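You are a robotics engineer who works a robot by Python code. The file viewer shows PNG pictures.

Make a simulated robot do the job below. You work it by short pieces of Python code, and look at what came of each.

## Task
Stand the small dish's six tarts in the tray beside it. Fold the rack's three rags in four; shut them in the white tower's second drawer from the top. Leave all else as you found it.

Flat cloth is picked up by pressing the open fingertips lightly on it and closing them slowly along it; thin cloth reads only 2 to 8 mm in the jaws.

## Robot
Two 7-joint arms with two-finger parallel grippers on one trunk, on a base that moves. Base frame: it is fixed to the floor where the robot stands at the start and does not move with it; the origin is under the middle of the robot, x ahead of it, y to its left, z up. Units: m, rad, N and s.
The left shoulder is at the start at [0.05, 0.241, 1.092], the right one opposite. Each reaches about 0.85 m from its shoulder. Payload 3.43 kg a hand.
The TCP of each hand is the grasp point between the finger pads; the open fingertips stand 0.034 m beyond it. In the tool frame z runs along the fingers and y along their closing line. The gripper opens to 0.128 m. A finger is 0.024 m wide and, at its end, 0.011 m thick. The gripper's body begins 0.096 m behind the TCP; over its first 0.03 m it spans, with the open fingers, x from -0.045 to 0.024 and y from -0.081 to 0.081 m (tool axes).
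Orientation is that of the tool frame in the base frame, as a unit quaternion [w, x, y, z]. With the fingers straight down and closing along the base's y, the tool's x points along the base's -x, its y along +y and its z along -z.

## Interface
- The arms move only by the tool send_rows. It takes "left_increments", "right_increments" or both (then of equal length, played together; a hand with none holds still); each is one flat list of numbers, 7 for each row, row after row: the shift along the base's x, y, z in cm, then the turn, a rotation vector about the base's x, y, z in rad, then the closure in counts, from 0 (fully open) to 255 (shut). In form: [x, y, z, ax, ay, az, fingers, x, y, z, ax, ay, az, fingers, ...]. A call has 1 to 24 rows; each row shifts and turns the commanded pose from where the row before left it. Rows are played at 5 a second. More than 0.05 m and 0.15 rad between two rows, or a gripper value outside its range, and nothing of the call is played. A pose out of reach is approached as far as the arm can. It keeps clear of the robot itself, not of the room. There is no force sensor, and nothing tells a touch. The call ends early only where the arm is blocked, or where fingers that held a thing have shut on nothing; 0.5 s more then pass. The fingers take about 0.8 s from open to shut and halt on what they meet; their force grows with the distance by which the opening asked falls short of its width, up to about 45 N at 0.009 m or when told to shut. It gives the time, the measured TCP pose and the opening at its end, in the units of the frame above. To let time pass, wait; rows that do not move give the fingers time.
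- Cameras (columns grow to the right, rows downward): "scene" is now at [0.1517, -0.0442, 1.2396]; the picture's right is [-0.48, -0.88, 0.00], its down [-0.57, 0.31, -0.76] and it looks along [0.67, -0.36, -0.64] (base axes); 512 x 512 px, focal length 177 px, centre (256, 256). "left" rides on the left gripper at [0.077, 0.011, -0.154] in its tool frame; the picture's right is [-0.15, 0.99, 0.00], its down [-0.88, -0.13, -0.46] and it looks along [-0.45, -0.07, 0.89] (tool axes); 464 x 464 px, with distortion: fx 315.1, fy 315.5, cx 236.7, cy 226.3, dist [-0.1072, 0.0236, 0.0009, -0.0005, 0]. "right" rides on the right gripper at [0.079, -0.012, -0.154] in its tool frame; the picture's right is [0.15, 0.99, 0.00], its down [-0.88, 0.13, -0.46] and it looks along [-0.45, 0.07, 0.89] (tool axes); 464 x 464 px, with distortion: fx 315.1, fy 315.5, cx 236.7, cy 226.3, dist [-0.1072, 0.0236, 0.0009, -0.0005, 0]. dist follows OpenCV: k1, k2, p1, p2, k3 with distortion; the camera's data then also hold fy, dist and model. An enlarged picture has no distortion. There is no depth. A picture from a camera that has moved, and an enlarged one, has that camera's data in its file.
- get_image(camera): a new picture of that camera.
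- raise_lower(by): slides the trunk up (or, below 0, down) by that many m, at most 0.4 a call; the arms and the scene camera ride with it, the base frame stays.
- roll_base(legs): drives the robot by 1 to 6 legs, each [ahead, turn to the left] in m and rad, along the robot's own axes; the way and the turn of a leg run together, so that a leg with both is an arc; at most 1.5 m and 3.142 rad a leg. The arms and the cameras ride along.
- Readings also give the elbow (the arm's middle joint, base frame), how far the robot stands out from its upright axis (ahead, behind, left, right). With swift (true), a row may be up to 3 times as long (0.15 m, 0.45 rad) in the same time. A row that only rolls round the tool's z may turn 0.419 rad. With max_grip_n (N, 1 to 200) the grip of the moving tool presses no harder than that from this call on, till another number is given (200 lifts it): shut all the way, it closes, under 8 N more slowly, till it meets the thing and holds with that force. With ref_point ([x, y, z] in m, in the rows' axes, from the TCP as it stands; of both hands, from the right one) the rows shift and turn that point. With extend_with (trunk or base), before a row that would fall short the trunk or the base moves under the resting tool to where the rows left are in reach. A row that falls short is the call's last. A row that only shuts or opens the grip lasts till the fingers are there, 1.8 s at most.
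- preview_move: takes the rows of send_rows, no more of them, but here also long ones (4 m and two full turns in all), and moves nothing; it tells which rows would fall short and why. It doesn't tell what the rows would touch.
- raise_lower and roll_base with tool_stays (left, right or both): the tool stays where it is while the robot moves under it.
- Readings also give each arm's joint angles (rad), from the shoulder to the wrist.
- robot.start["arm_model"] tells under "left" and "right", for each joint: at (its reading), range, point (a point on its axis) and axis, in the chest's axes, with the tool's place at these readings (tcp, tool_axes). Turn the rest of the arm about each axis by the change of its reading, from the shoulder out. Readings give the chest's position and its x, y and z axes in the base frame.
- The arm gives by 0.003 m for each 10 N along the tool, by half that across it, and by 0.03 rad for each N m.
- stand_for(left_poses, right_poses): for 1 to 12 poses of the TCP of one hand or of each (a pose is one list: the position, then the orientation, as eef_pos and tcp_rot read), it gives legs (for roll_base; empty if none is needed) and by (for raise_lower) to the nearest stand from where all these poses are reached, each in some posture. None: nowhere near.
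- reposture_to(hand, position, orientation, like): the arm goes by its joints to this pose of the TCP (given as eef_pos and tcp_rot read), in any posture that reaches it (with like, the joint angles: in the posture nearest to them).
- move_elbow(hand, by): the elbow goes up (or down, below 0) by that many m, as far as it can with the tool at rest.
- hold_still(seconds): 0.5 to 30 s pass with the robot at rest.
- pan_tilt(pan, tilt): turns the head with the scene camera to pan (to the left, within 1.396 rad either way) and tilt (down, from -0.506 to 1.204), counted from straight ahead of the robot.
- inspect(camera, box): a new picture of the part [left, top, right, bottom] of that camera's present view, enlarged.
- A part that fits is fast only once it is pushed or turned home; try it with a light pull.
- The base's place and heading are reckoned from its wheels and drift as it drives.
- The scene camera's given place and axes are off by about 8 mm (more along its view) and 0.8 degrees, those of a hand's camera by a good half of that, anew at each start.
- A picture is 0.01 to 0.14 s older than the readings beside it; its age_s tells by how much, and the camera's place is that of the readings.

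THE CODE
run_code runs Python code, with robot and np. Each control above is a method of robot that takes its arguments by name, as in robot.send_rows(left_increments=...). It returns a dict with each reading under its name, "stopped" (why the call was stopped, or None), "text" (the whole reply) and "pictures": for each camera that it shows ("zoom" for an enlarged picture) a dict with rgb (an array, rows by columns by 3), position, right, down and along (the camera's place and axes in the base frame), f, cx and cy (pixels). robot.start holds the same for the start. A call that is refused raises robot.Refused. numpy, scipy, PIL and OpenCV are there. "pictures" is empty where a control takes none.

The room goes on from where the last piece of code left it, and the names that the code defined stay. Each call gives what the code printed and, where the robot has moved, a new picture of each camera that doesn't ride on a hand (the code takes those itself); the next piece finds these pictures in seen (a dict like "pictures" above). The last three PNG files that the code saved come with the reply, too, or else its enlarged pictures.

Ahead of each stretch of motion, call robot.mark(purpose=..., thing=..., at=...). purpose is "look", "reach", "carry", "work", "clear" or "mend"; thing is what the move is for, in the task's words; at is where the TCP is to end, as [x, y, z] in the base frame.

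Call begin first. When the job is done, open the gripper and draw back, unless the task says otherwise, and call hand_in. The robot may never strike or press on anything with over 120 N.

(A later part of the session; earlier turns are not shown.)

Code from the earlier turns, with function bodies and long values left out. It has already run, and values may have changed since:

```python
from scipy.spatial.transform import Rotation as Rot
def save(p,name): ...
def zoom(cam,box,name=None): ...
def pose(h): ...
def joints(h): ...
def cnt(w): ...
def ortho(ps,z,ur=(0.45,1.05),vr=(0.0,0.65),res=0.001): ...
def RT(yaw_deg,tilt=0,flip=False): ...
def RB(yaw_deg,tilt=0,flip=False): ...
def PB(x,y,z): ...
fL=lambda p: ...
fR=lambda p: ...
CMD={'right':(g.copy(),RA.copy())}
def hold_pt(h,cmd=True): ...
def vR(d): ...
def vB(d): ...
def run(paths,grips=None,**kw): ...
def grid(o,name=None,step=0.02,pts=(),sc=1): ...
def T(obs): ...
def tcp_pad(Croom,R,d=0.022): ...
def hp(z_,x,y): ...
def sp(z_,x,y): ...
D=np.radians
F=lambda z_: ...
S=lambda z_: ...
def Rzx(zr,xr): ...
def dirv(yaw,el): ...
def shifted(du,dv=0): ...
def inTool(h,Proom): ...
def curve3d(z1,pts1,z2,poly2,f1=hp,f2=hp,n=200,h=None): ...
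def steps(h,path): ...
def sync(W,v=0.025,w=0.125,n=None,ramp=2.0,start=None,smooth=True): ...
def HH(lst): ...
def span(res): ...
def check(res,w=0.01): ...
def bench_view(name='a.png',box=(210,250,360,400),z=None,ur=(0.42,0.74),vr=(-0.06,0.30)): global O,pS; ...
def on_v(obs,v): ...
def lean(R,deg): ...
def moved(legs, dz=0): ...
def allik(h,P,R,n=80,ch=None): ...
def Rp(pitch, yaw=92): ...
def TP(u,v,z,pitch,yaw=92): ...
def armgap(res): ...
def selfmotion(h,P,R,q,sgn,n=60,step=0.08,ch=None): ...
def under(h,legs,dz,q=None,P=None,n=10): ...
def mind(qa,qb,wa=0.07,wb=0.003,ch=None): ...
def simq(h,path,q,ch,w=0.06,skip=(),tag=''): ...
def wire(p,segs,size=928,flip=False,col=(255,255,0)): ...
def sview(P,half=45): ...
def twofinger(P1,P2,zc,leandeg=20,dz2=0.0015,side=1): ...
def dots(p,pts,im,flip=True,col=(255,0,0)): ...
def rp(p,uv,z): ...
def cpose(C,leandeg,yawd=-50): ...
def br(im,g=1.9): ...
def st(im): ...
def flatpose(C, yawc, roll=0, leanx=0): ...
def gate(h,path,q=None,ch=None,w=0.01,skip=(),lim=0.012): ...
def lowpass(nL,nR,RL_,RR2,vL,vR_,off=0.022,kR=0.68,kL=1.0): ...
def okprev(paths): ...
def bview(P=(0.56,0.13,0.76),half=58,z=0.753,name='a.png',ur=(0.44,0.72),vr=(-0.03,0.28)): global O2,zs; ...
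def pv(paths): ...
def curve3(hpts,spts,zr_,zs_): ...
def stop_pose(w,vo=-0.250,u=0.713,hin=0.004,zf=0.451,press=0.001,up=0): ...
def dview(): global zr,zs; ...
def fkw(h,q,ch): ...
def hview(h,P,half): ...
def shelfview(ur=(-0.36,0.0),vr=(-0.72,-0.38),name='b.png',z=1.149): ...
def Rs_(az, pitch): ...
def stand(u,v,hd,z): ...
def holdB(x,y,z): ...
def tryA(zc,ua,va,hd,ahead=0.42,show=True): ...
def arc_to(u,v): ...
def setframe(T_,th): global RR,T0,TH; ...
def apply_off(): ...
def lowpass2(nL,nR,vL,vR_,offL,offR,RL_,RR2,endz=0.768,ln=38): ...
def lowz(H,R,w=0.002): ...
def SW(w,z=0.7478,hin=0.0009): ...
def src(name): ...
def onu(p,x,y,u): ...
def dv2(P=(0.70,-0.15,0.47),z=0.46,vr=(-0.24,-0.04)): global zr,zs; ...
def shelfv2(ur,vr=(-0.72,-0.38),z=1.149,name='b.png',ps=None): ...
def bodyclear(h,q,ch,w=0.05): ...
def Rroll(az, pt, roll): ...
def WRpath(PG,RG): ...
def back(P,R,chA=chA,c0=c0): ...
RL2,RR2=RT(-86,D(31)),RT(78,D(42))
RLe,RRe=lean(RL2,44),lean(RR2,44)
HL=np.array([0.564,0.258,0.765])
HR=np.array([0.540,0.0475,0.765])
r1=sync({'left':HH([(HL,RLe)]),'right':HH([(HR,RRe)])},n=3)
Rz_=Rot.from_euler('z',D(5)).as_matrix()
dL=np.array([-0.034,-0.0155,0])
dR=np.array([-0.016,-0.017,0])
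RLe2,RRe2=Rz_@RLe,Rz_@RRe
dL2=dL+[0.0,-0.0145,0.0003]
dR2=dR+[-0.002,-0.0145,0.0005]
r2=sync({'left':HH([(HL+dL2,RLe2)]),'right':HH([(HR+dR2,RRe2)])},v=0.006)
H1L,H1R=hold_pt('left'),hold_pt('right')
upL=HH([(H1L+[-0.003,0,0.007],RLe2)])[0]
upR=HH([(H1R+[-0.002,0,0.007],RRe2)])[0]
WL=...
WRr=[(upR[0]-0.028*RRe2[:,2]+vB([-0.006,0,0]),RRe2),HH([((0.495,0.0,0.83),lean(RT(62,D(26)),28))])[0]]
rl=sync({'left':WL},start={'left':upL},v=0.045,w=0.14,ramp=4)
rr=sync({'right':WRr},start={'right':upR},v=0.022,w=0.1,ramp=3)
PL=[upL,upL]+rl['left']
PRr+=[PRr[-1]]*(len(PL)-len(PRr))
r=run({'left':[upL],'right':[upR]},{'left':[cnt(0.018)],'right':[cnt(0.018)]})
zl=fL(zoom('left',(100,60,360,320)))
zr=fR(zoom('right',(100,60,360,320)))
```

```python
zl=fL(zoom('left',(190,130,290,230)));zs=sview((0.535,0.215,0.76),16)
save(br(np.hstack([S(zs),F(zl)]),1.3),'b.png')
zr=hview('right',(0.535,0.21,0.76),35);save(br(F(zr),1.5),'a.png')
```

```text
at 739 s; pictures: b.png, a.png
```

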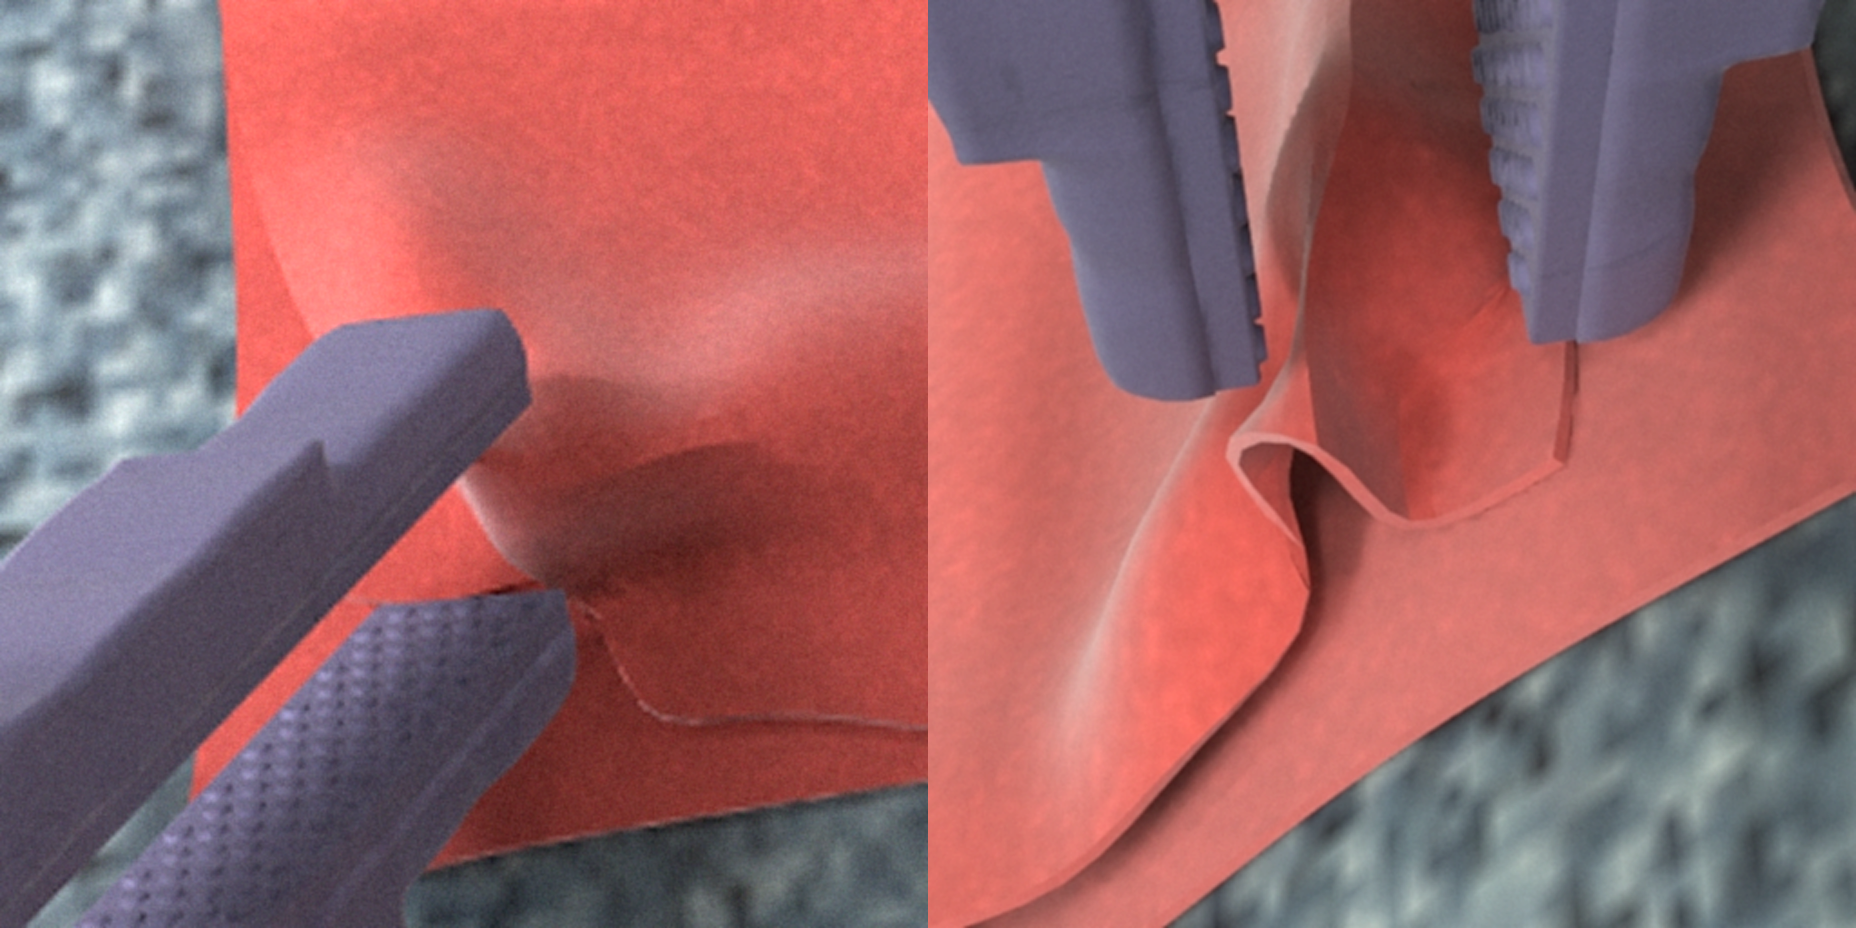

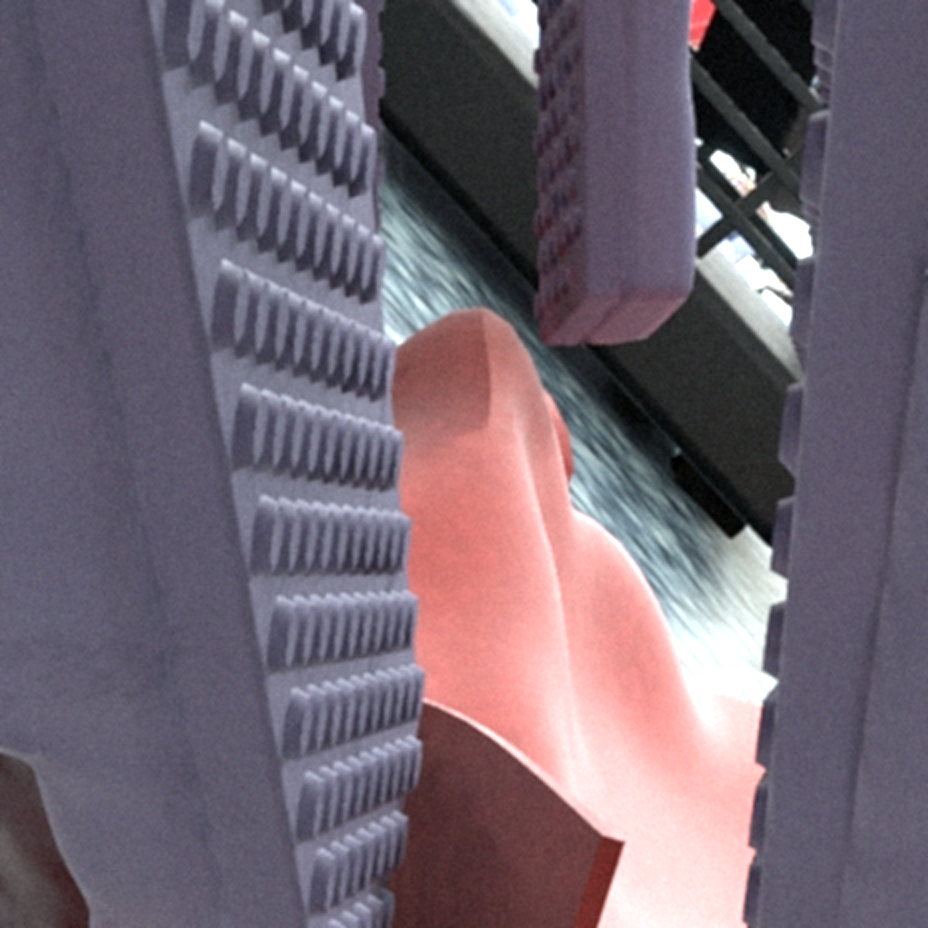

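```python
k=7
r=run({'left':PL[2:k],'right':PRr[2:k]},{'left':cnt(0.018),'right':cnt(0.018)});print(hold_pt('left'),hold_pt('right'))
zl=fL(zoom('left',(120,80,340,300)));zs=sview((0.55,0.215,0.76),24)
save(br(np.hstack([S(zs),F(zl)]),1.3),'b.png')
bview(P=(0.56,0.13,0.76),half=56,z=0.752,ur=(0.43,0.75),vr=(-0.04,0.28))
```

```text
[0.5112 0.2653 0.8392] [ 0.4987 -0.0083  0.7957]
at 740 s; pictures: scene, b.png, a.png
```

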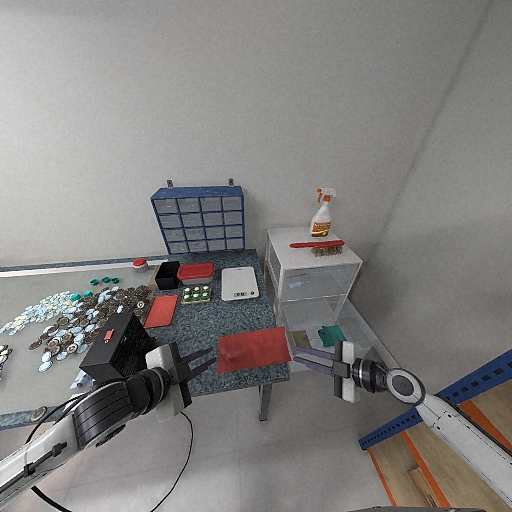

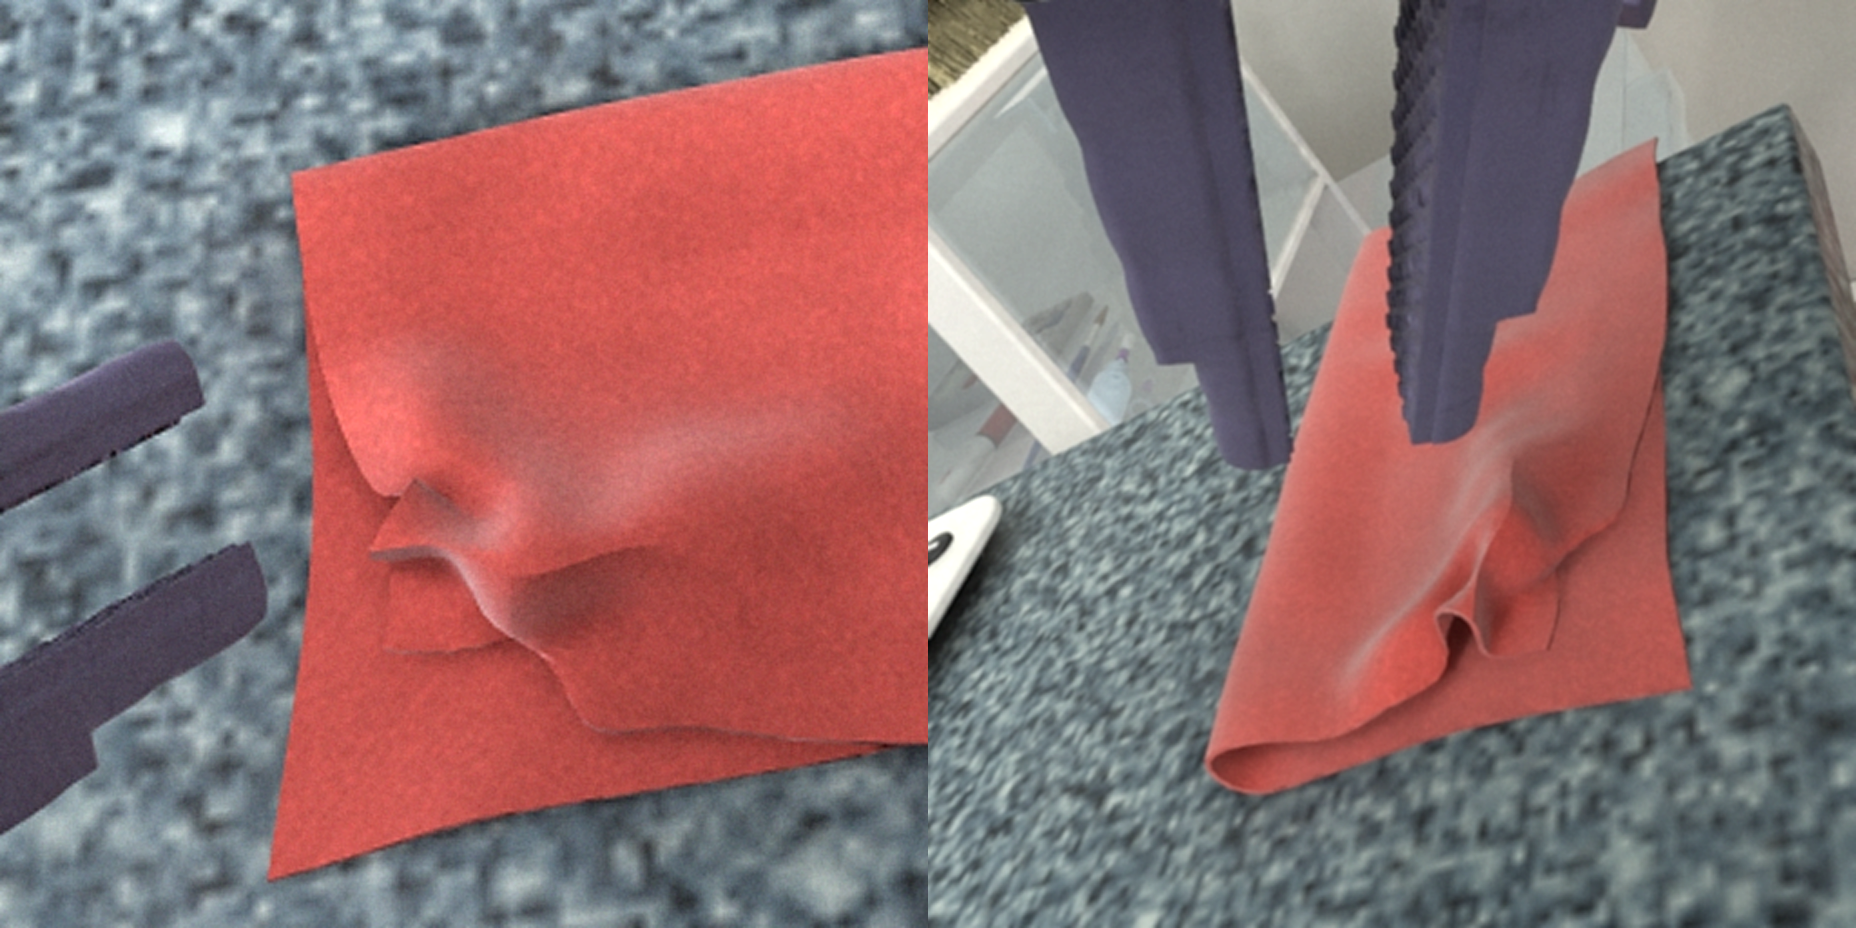

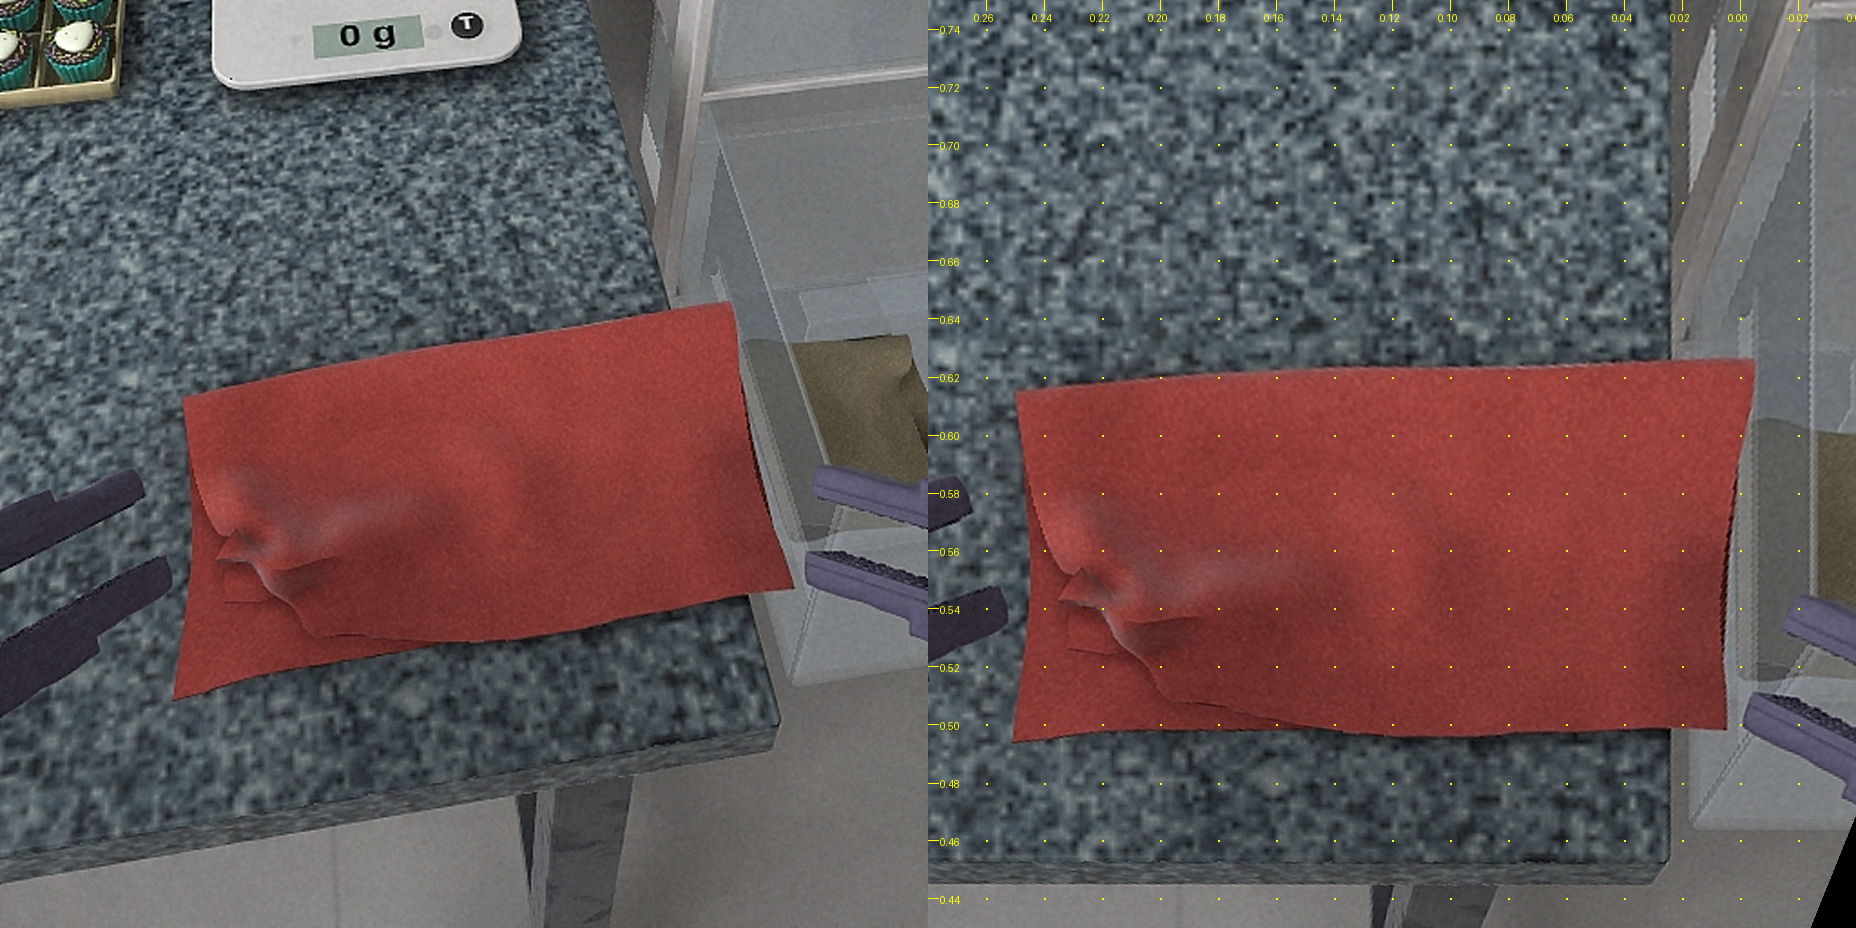

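```python
zs=sview((0.55,0.215,0.76),24)
print('tip',T([sp(zs,384,651),hp(zl,1547-928,650)]),'foot',T([sp(zs,392,571),hp(zl,1490-928,655)]))
print('crest',T([sp(zs,371,552),hp(zl,1460-928,613)]),T([sp(zs,416,480),hp(zl,1436-928,617)]),'valley',T([sp(zs,385,495),hp(zl,1448-928,655)]))
print('front edge',T([sp(zs,500,642),hp(zl,1558-928,568)]),T([sp(zs,595,728),hp(zl,1621-928,519)]),T([sp(zs,551,660),hp(zl,1585-928,545)]))
print('bottom corner',T([sp(zs,268,881),hp(zl,1691-928,686)]),'ridge',T([sp(zs,530,577),hp(zl,1508-928,503)]))
```

```text
tip (array([0.528, 0.233, 0.751]), array([0.0011, 0.0011])) foot (array([0.541, 0.231, 0.754]), array([0.0017, 0.0017]))
crest (array([0.537, 0.233, 0.769]), array([0.0023, 0.0023])) (array([0.549, 0.226, 0.764]), array([0.0011, 0.0011])) valley (array([0.55 , 0.232, 0.758]), array([0.0005, 0.0005]))
front edge (array([0.525, 0.213, 0.755]), array([0.0009, 0.0009])) (array([0.512, 0.198, 0.75 ]), array([0.0013, 0.0013])) (array([0.521, 0.204, 0.752]), array([0., 0.]))
bottom corner (array([0.496, 0.251, 0.749]), array([0.001, 0.001])) ridge (array([0.527, 0.206, 0.772]), array([0.0015, 0.0015]))
at 740 s; pictures: 1643_zoom.png
```

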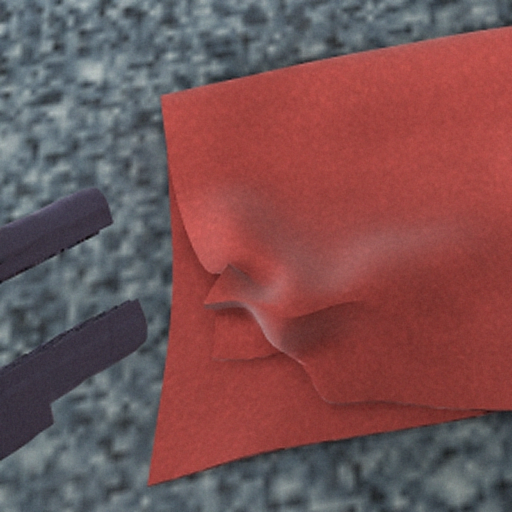

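```python
YW=-110;dcl=np.array([np.cos(D(YW+90)),np.sin(D(YW+90)),0]);print(dcl)
Rsm=RT(YW,D(-4));Cn=np.array([0.539,0.233,0]);Cf=Cn+0.05*dcl
def SM(w,z,dn=0,far=None,R=None):
    R=Rsm if R is None else R
    c=(Cf if far is None else far)-dcl*(w/2+dn);c[2]=z;return (tcp_pad(c,R,0.034),R)
W=[HH([((0.535,0.255,0.815),lean(RT(-90,D(16)),12))])[0],SM(0.05,0.778,0.008),SM(0.05,0.759,0.005)]
rr=sync({'left':W},v=0.02,w=0.125,ramp=2);q=gate('left',rr['left'],w=0.05,skip=[('bench','finger')],lim=0.03);okprev(rr);print(mind(q,joints('right'),0.05,0.02))
robot.mark(purpose='mend',thing='red rag: smooth out the bunched corner',at=[float(x) for x in SM(0.084,0.75)[0]])
r=run(rr,{'left':cnt(0.05)});print(r['left_width'],joints('left').round(2))
zl=fL(zoom('left',(130,80,350,300)));zs=sview((0.55,0.215,0.76),24)
save(br(np.hstack([S(zs),F(zl)]),1.3),'b.png')
```

```text
[ 0.9397 -0.342   0.    ]
left err 0.0 q [ 0.92  0.18 -1.25  1.31  0.86 -1.61 -0.87] [('heater', 'l.cam', 0.069), ('heater', 'l.fore', 0.101), ('heater', 'l.upper', 0.107)]
every row is in reach
(0.184, 'l.body', 'r.finger')
0.0503 [ 0.92  0.17 -1.24  1.31  0.85 -1.62 -0.88]
at 743 s; pictures: scene, b.png
```

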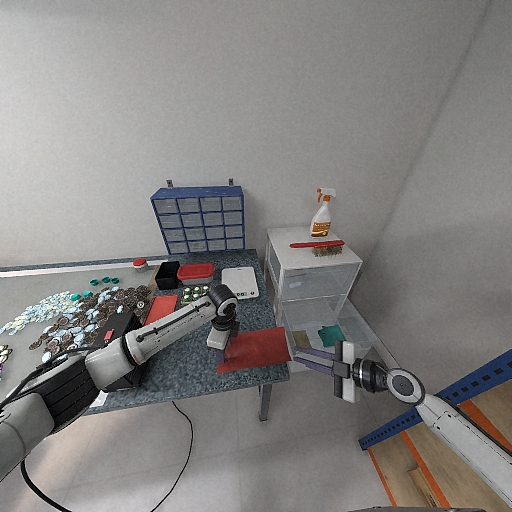

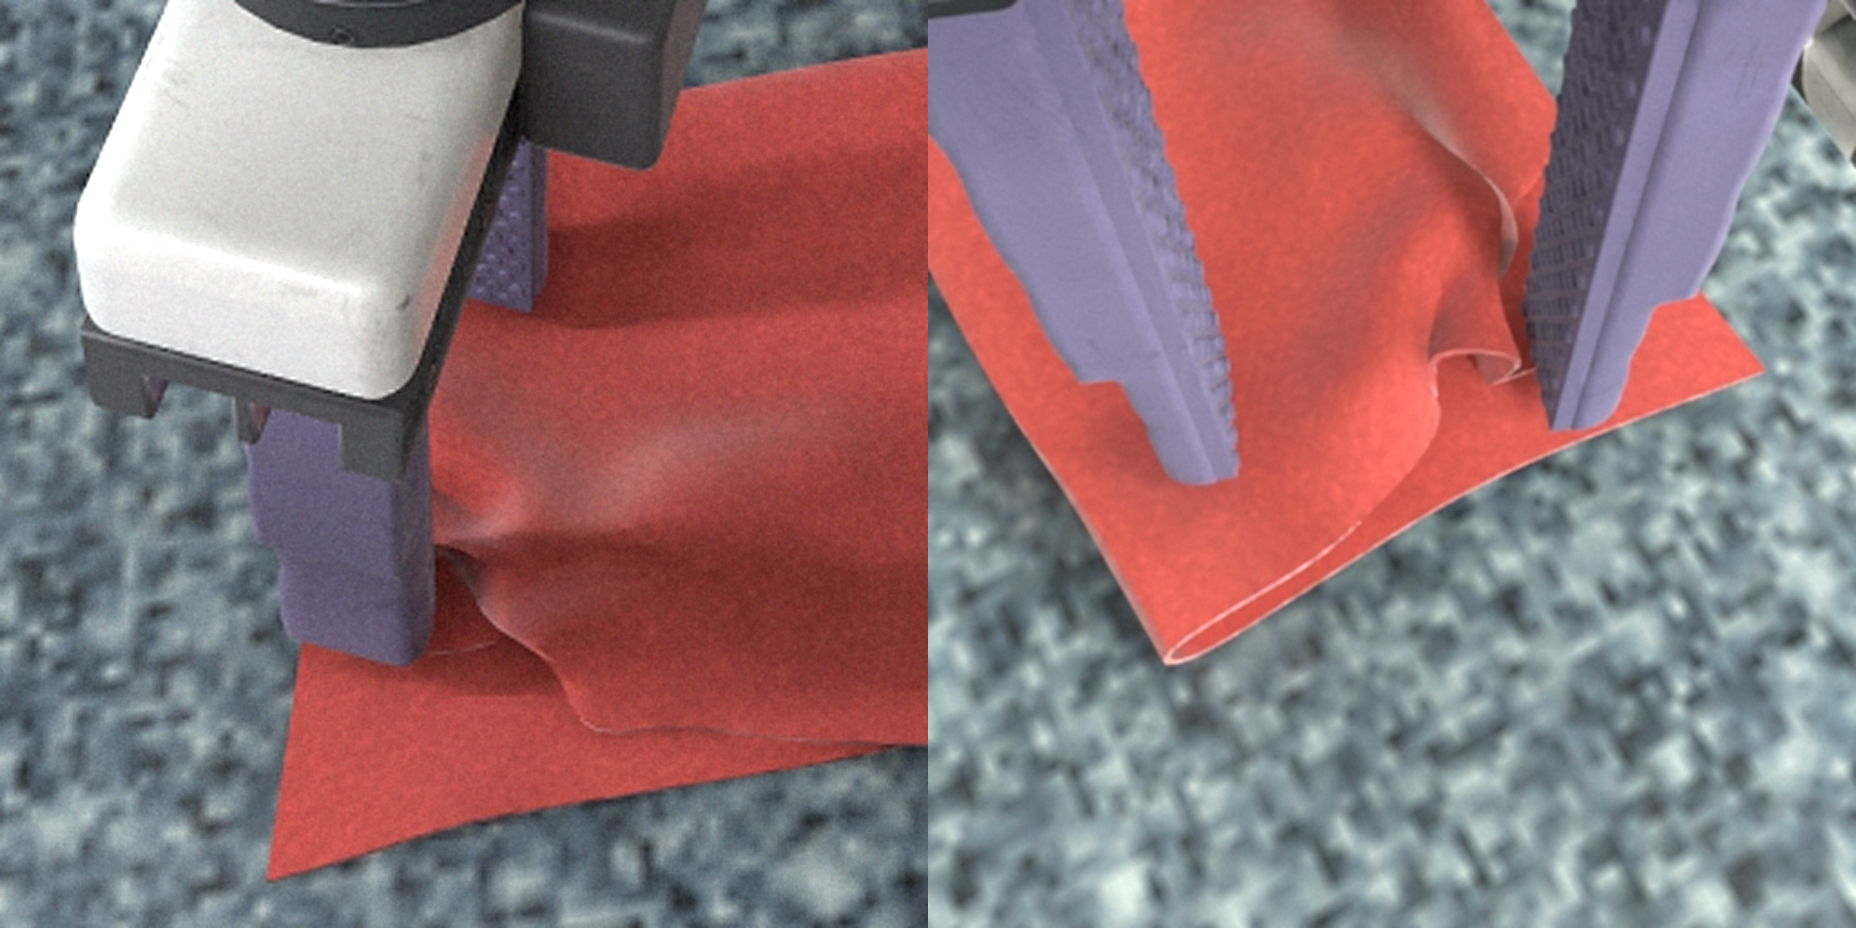

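```python
ey=np.array([np.cos(D(YW)),np.sin(D(YW)),0])
Cf=Cn+0.053*dcl+0.005*ey
P=[SM(0.05,0.758,0.004),SM(0.05,0.756,0.0),SM(0.05,0.7503)]
r=run({'left':P});print((vR(pose('left')[0]-CMD['left'][0])*1000).round(2),vR(pose('left')[1][:,1]).round(4))
zl=fL(zoom('left',(130,80,350,300)));zs=sview((0.55,0.215,0.76),24)
save(br(np.hstack([S(zs),F(zl)]),1.3),'b.png')
```

```text
left off by mm [0.5 0.2 1.7]
[0.52 0.24 1.68] [ 0.9399 -0.3415 -0.0018]
at 744 s; pictures: scene, b.png
```

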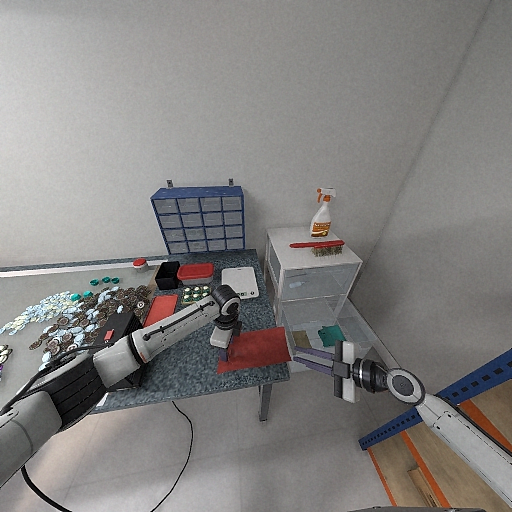

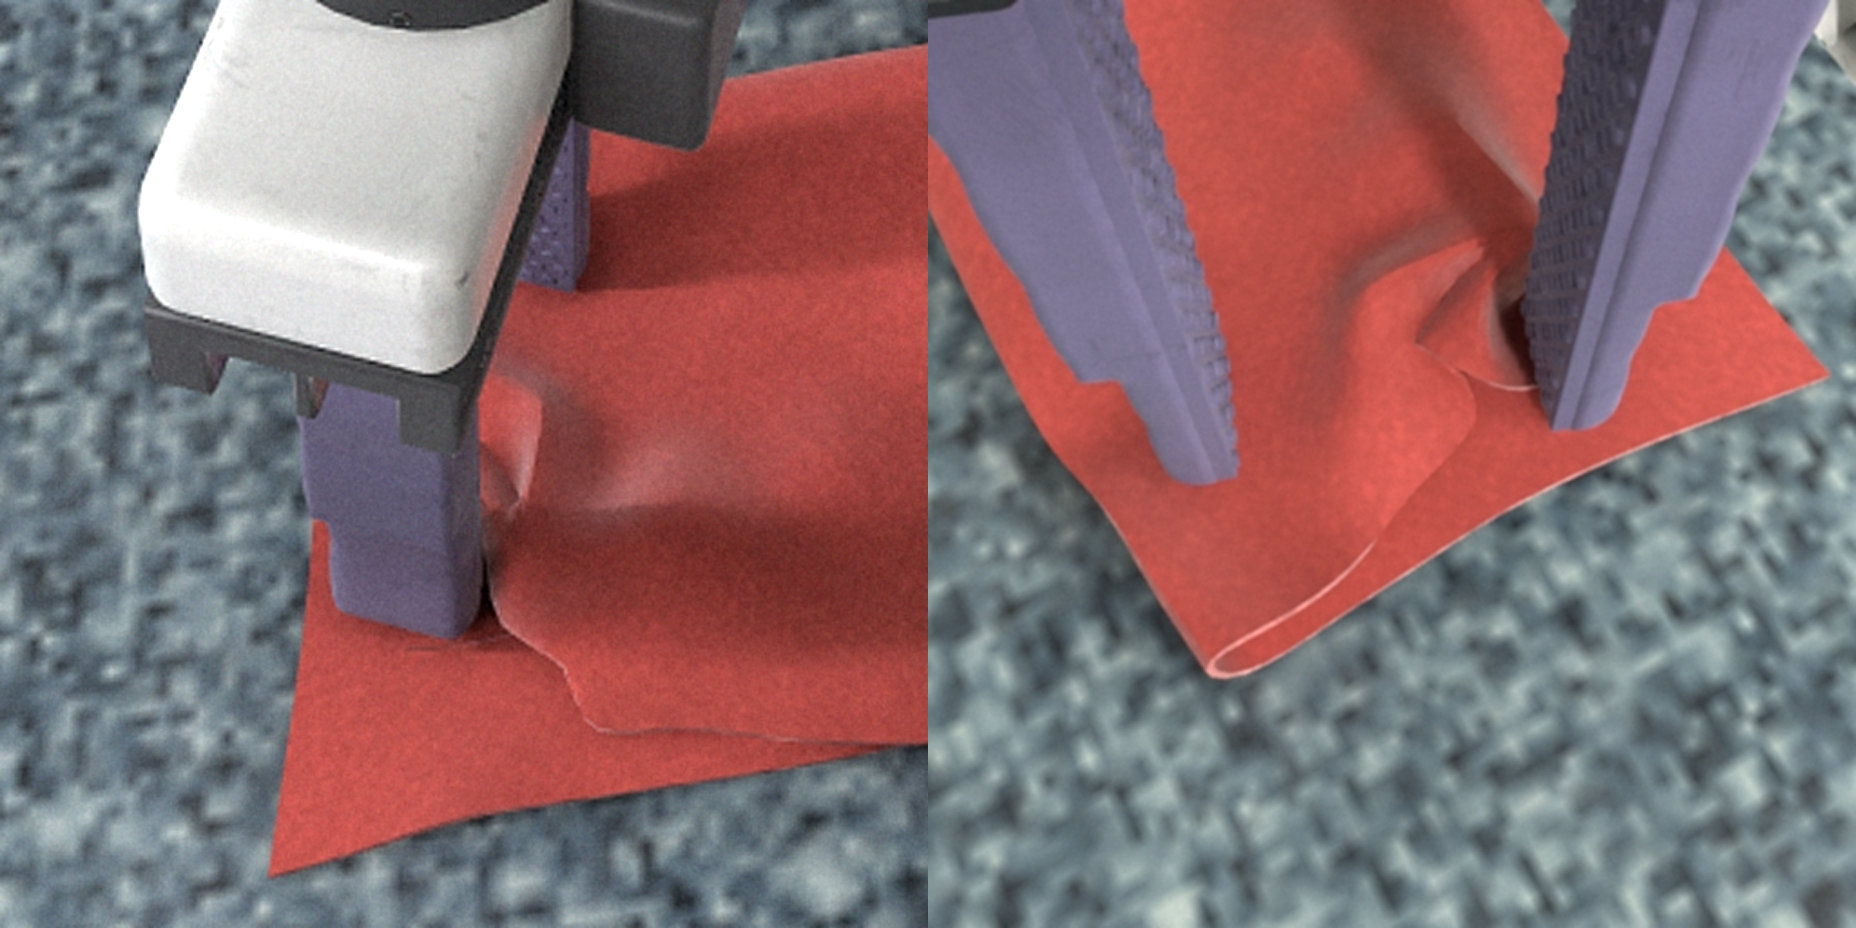

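```python
ws=[0.05,0.056,0.062,0.068]
P=[SM(w,0.7506) for w in ws]
r=run({'left':P},{'left':[cnt(0.056),cnt(0.062),cnt(0.068),cnt(0.068)]});print(r['left_width'],(vR(pose('left')[0]-CMD['left'][0])*1000).round(2))
zl=fL(zoom('left',(110,70,350,310)));zs=sview((0.55,0.215,0.76),24)
save(br(np.hstack([S(zs),F(zl)]),1.3),'b.png')
```

```text
left off by mm [ 0.4 -0.3  1.4]
0.0678 [ 0.41 -0.29  1.38]
at 745 s; pictures: scene, b.png
```

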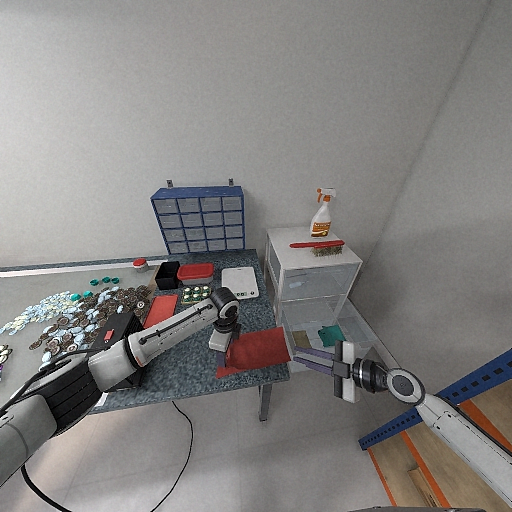

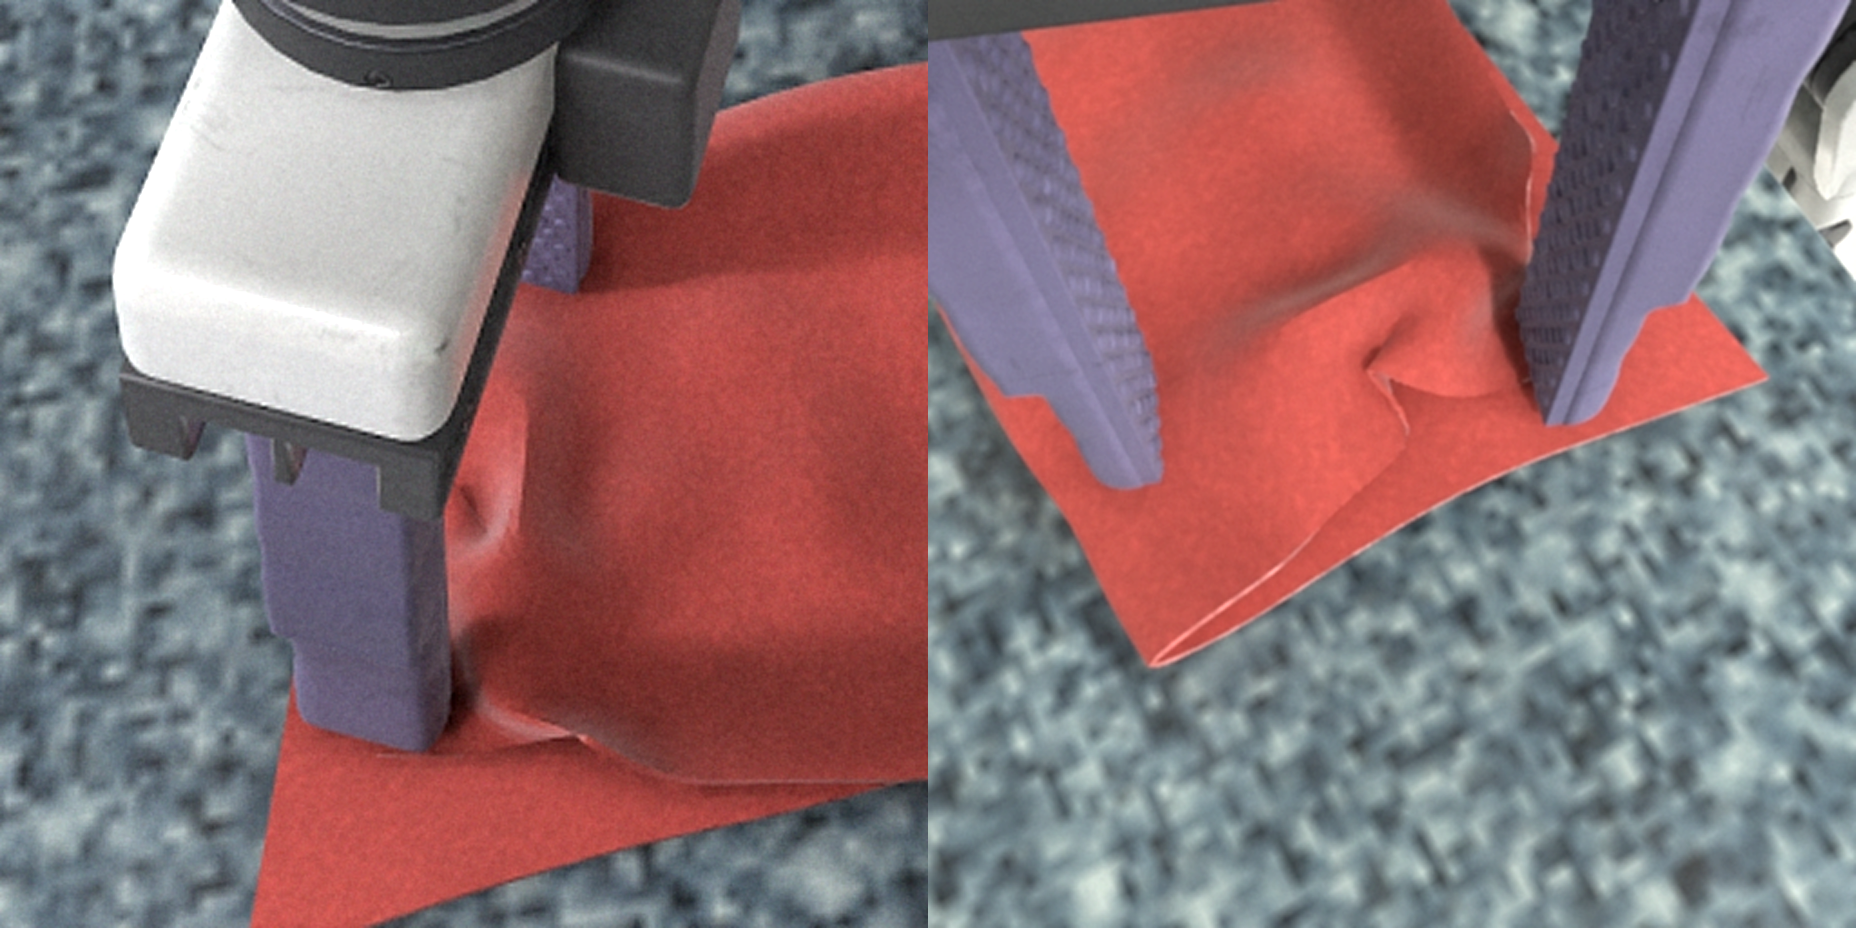

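```python
bview(P=(0.55,0.13,0.76),half=56,z=0.752,ur=(0.43,0.75),vr=(-0.04,0.28))
zl=fL(zoom('left',(120,120,320,320)));zr=hview('right',(0.55,0.22,0.755),45);save(br(np.hstack([F(zl),F(zr)]),1.3),'b.png')
print(vR(pose('left')[1][:,1]).round(4))
```

```text
[ 0.9399 -0.3415 -0.0027]
at 745 s; pictures: a.png, b.png
```

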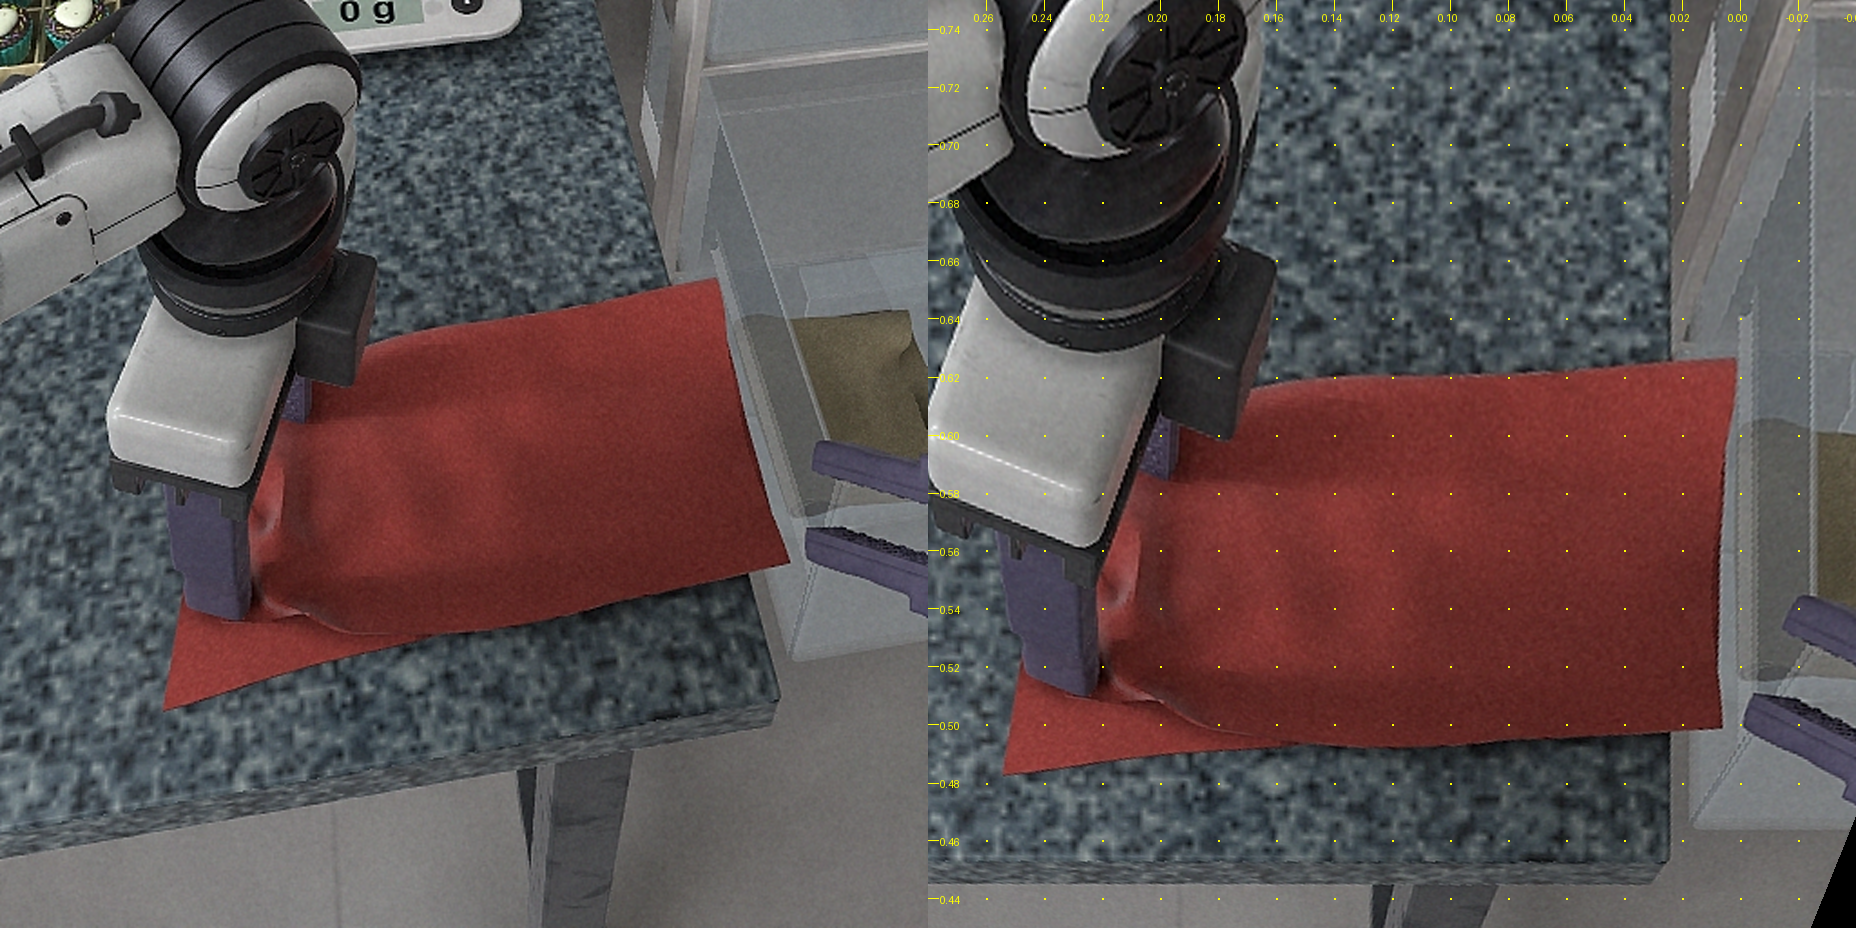

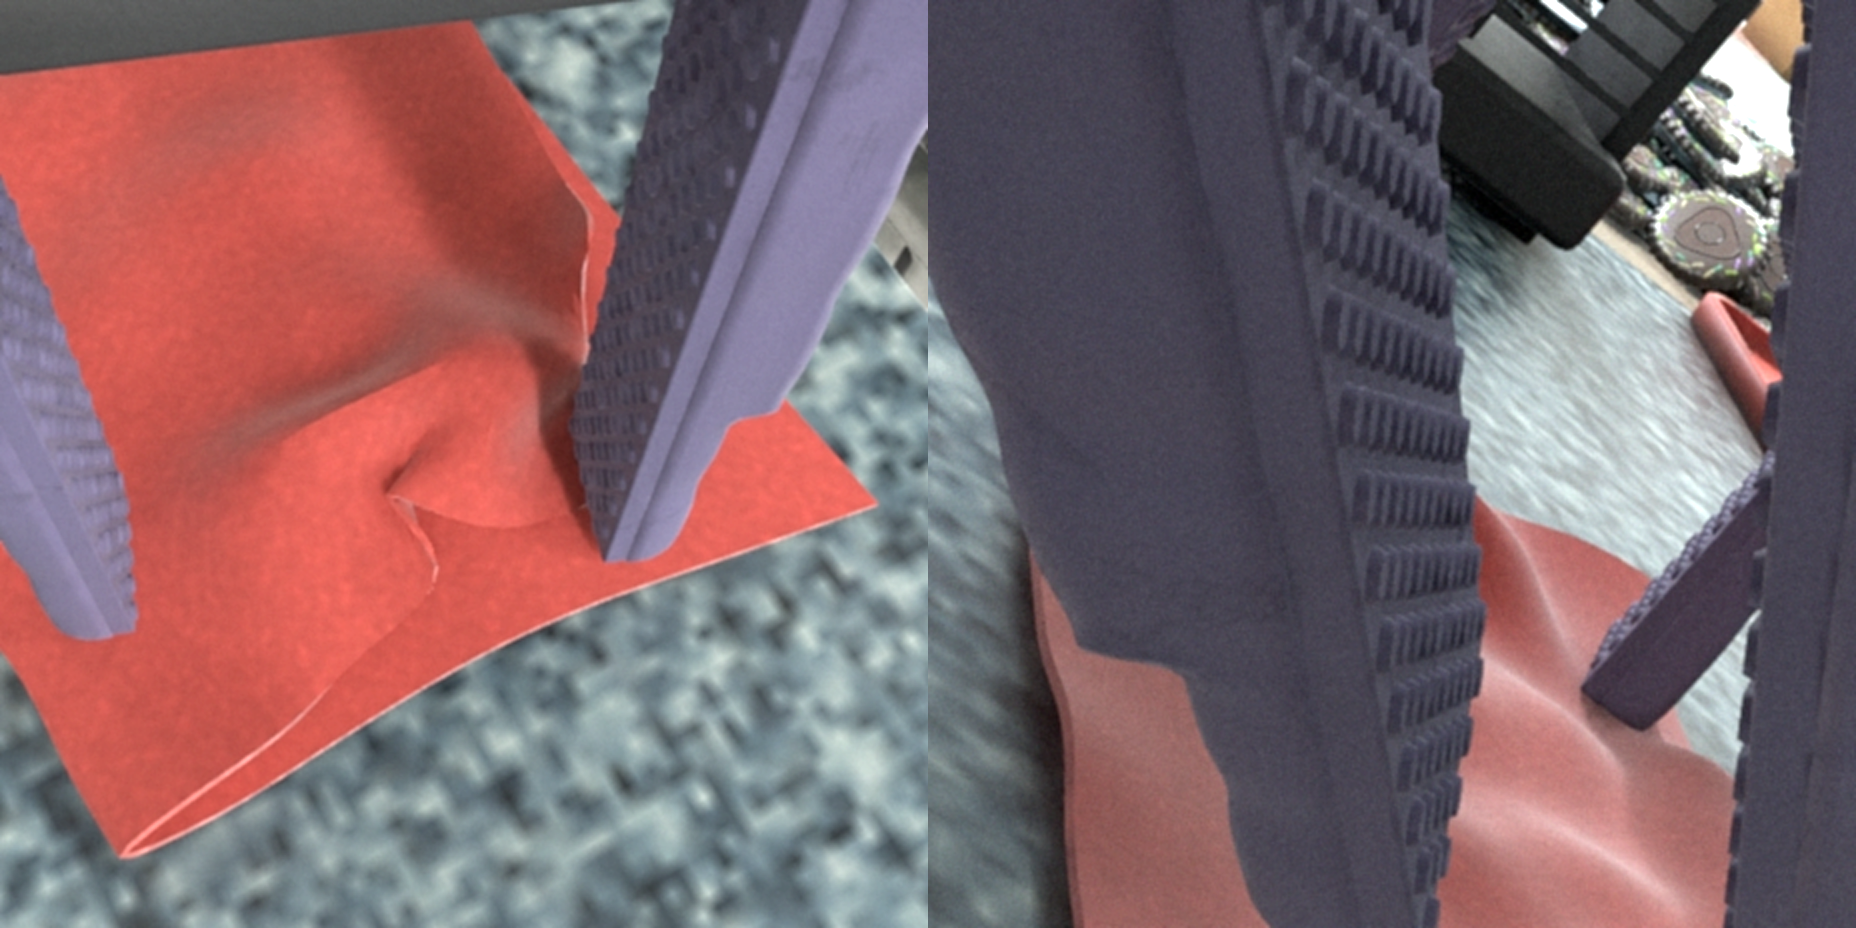

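```python
def SM2(w,zn,hf):
    a=hf/(w+0.011);R=Rot.from_rotvec(vB(np.cross([0,0,1],dcl))*a).as_matrix()@Rsm
    return SM(w,zn-hf/2,R=R)
print(vR(SM2(0.068,0.7506,0.001)[1][:,1]).round(4))
r=run({'left':[SM2(0.068,0.7508,0.0011)]});print((vR(pose('left')[0]-CMD['left'][0])*1000).round(2),vR(pose('left')[1][:,1]).round(4),vR(CMD['left'][1][:,1]).round(4))
```

```text
[ 0.9396 -0.342  -0.0127]
left off by mm [ 0.1 -0.2  1.7]
[ 0.1  -0.19  1.74] [ 0.9399 -0.3413 -0.0088] [ 0.9396 -0.342  -0.0139]
at 746 s; pictures: scene
```

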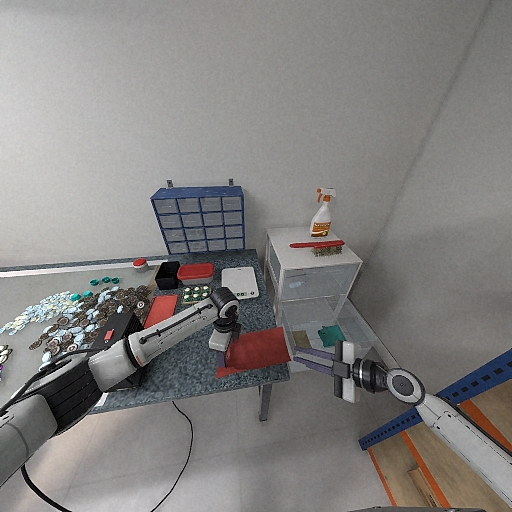

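```python
ws=[0.068,0.073,0.078]
P=[SM2(w,0.7507,0.001) for w in ws]
r=run({'left':P},{'left':[cnt(0.073),cnt(0.078),cnt(0.078)]});print(r['left_width'],(vR(pose('left')[0]-CMD['left'][0])*1000).round(2),vR(pose('left')[1][:,1]).round(4),vR(CMD['left'][1][:,1]).round(4))
zl=fL(zoom('left',(100,70,340,310)));zs=sview((0.54,0.215,0.76),26)
save(br(np.hstack([S(zs),F(zl)]),1.3),'b.png')
O=ortho([zs],0.751,ur=(0.46,0.60),vr=(0.14,0.28),res=0.14/928);save(br(grid(O),1.3),'a.png')
```

```text
left off by mm [ 1.1 -0.4  1.8]
0.0779 [ 1.14 -0.41  1.78] [ 0.9399 -0.3414 -0.0054] [ 0.9396 -0.342  -0.0112]
at 747 s; pictures: scene, b.png, a.png
```

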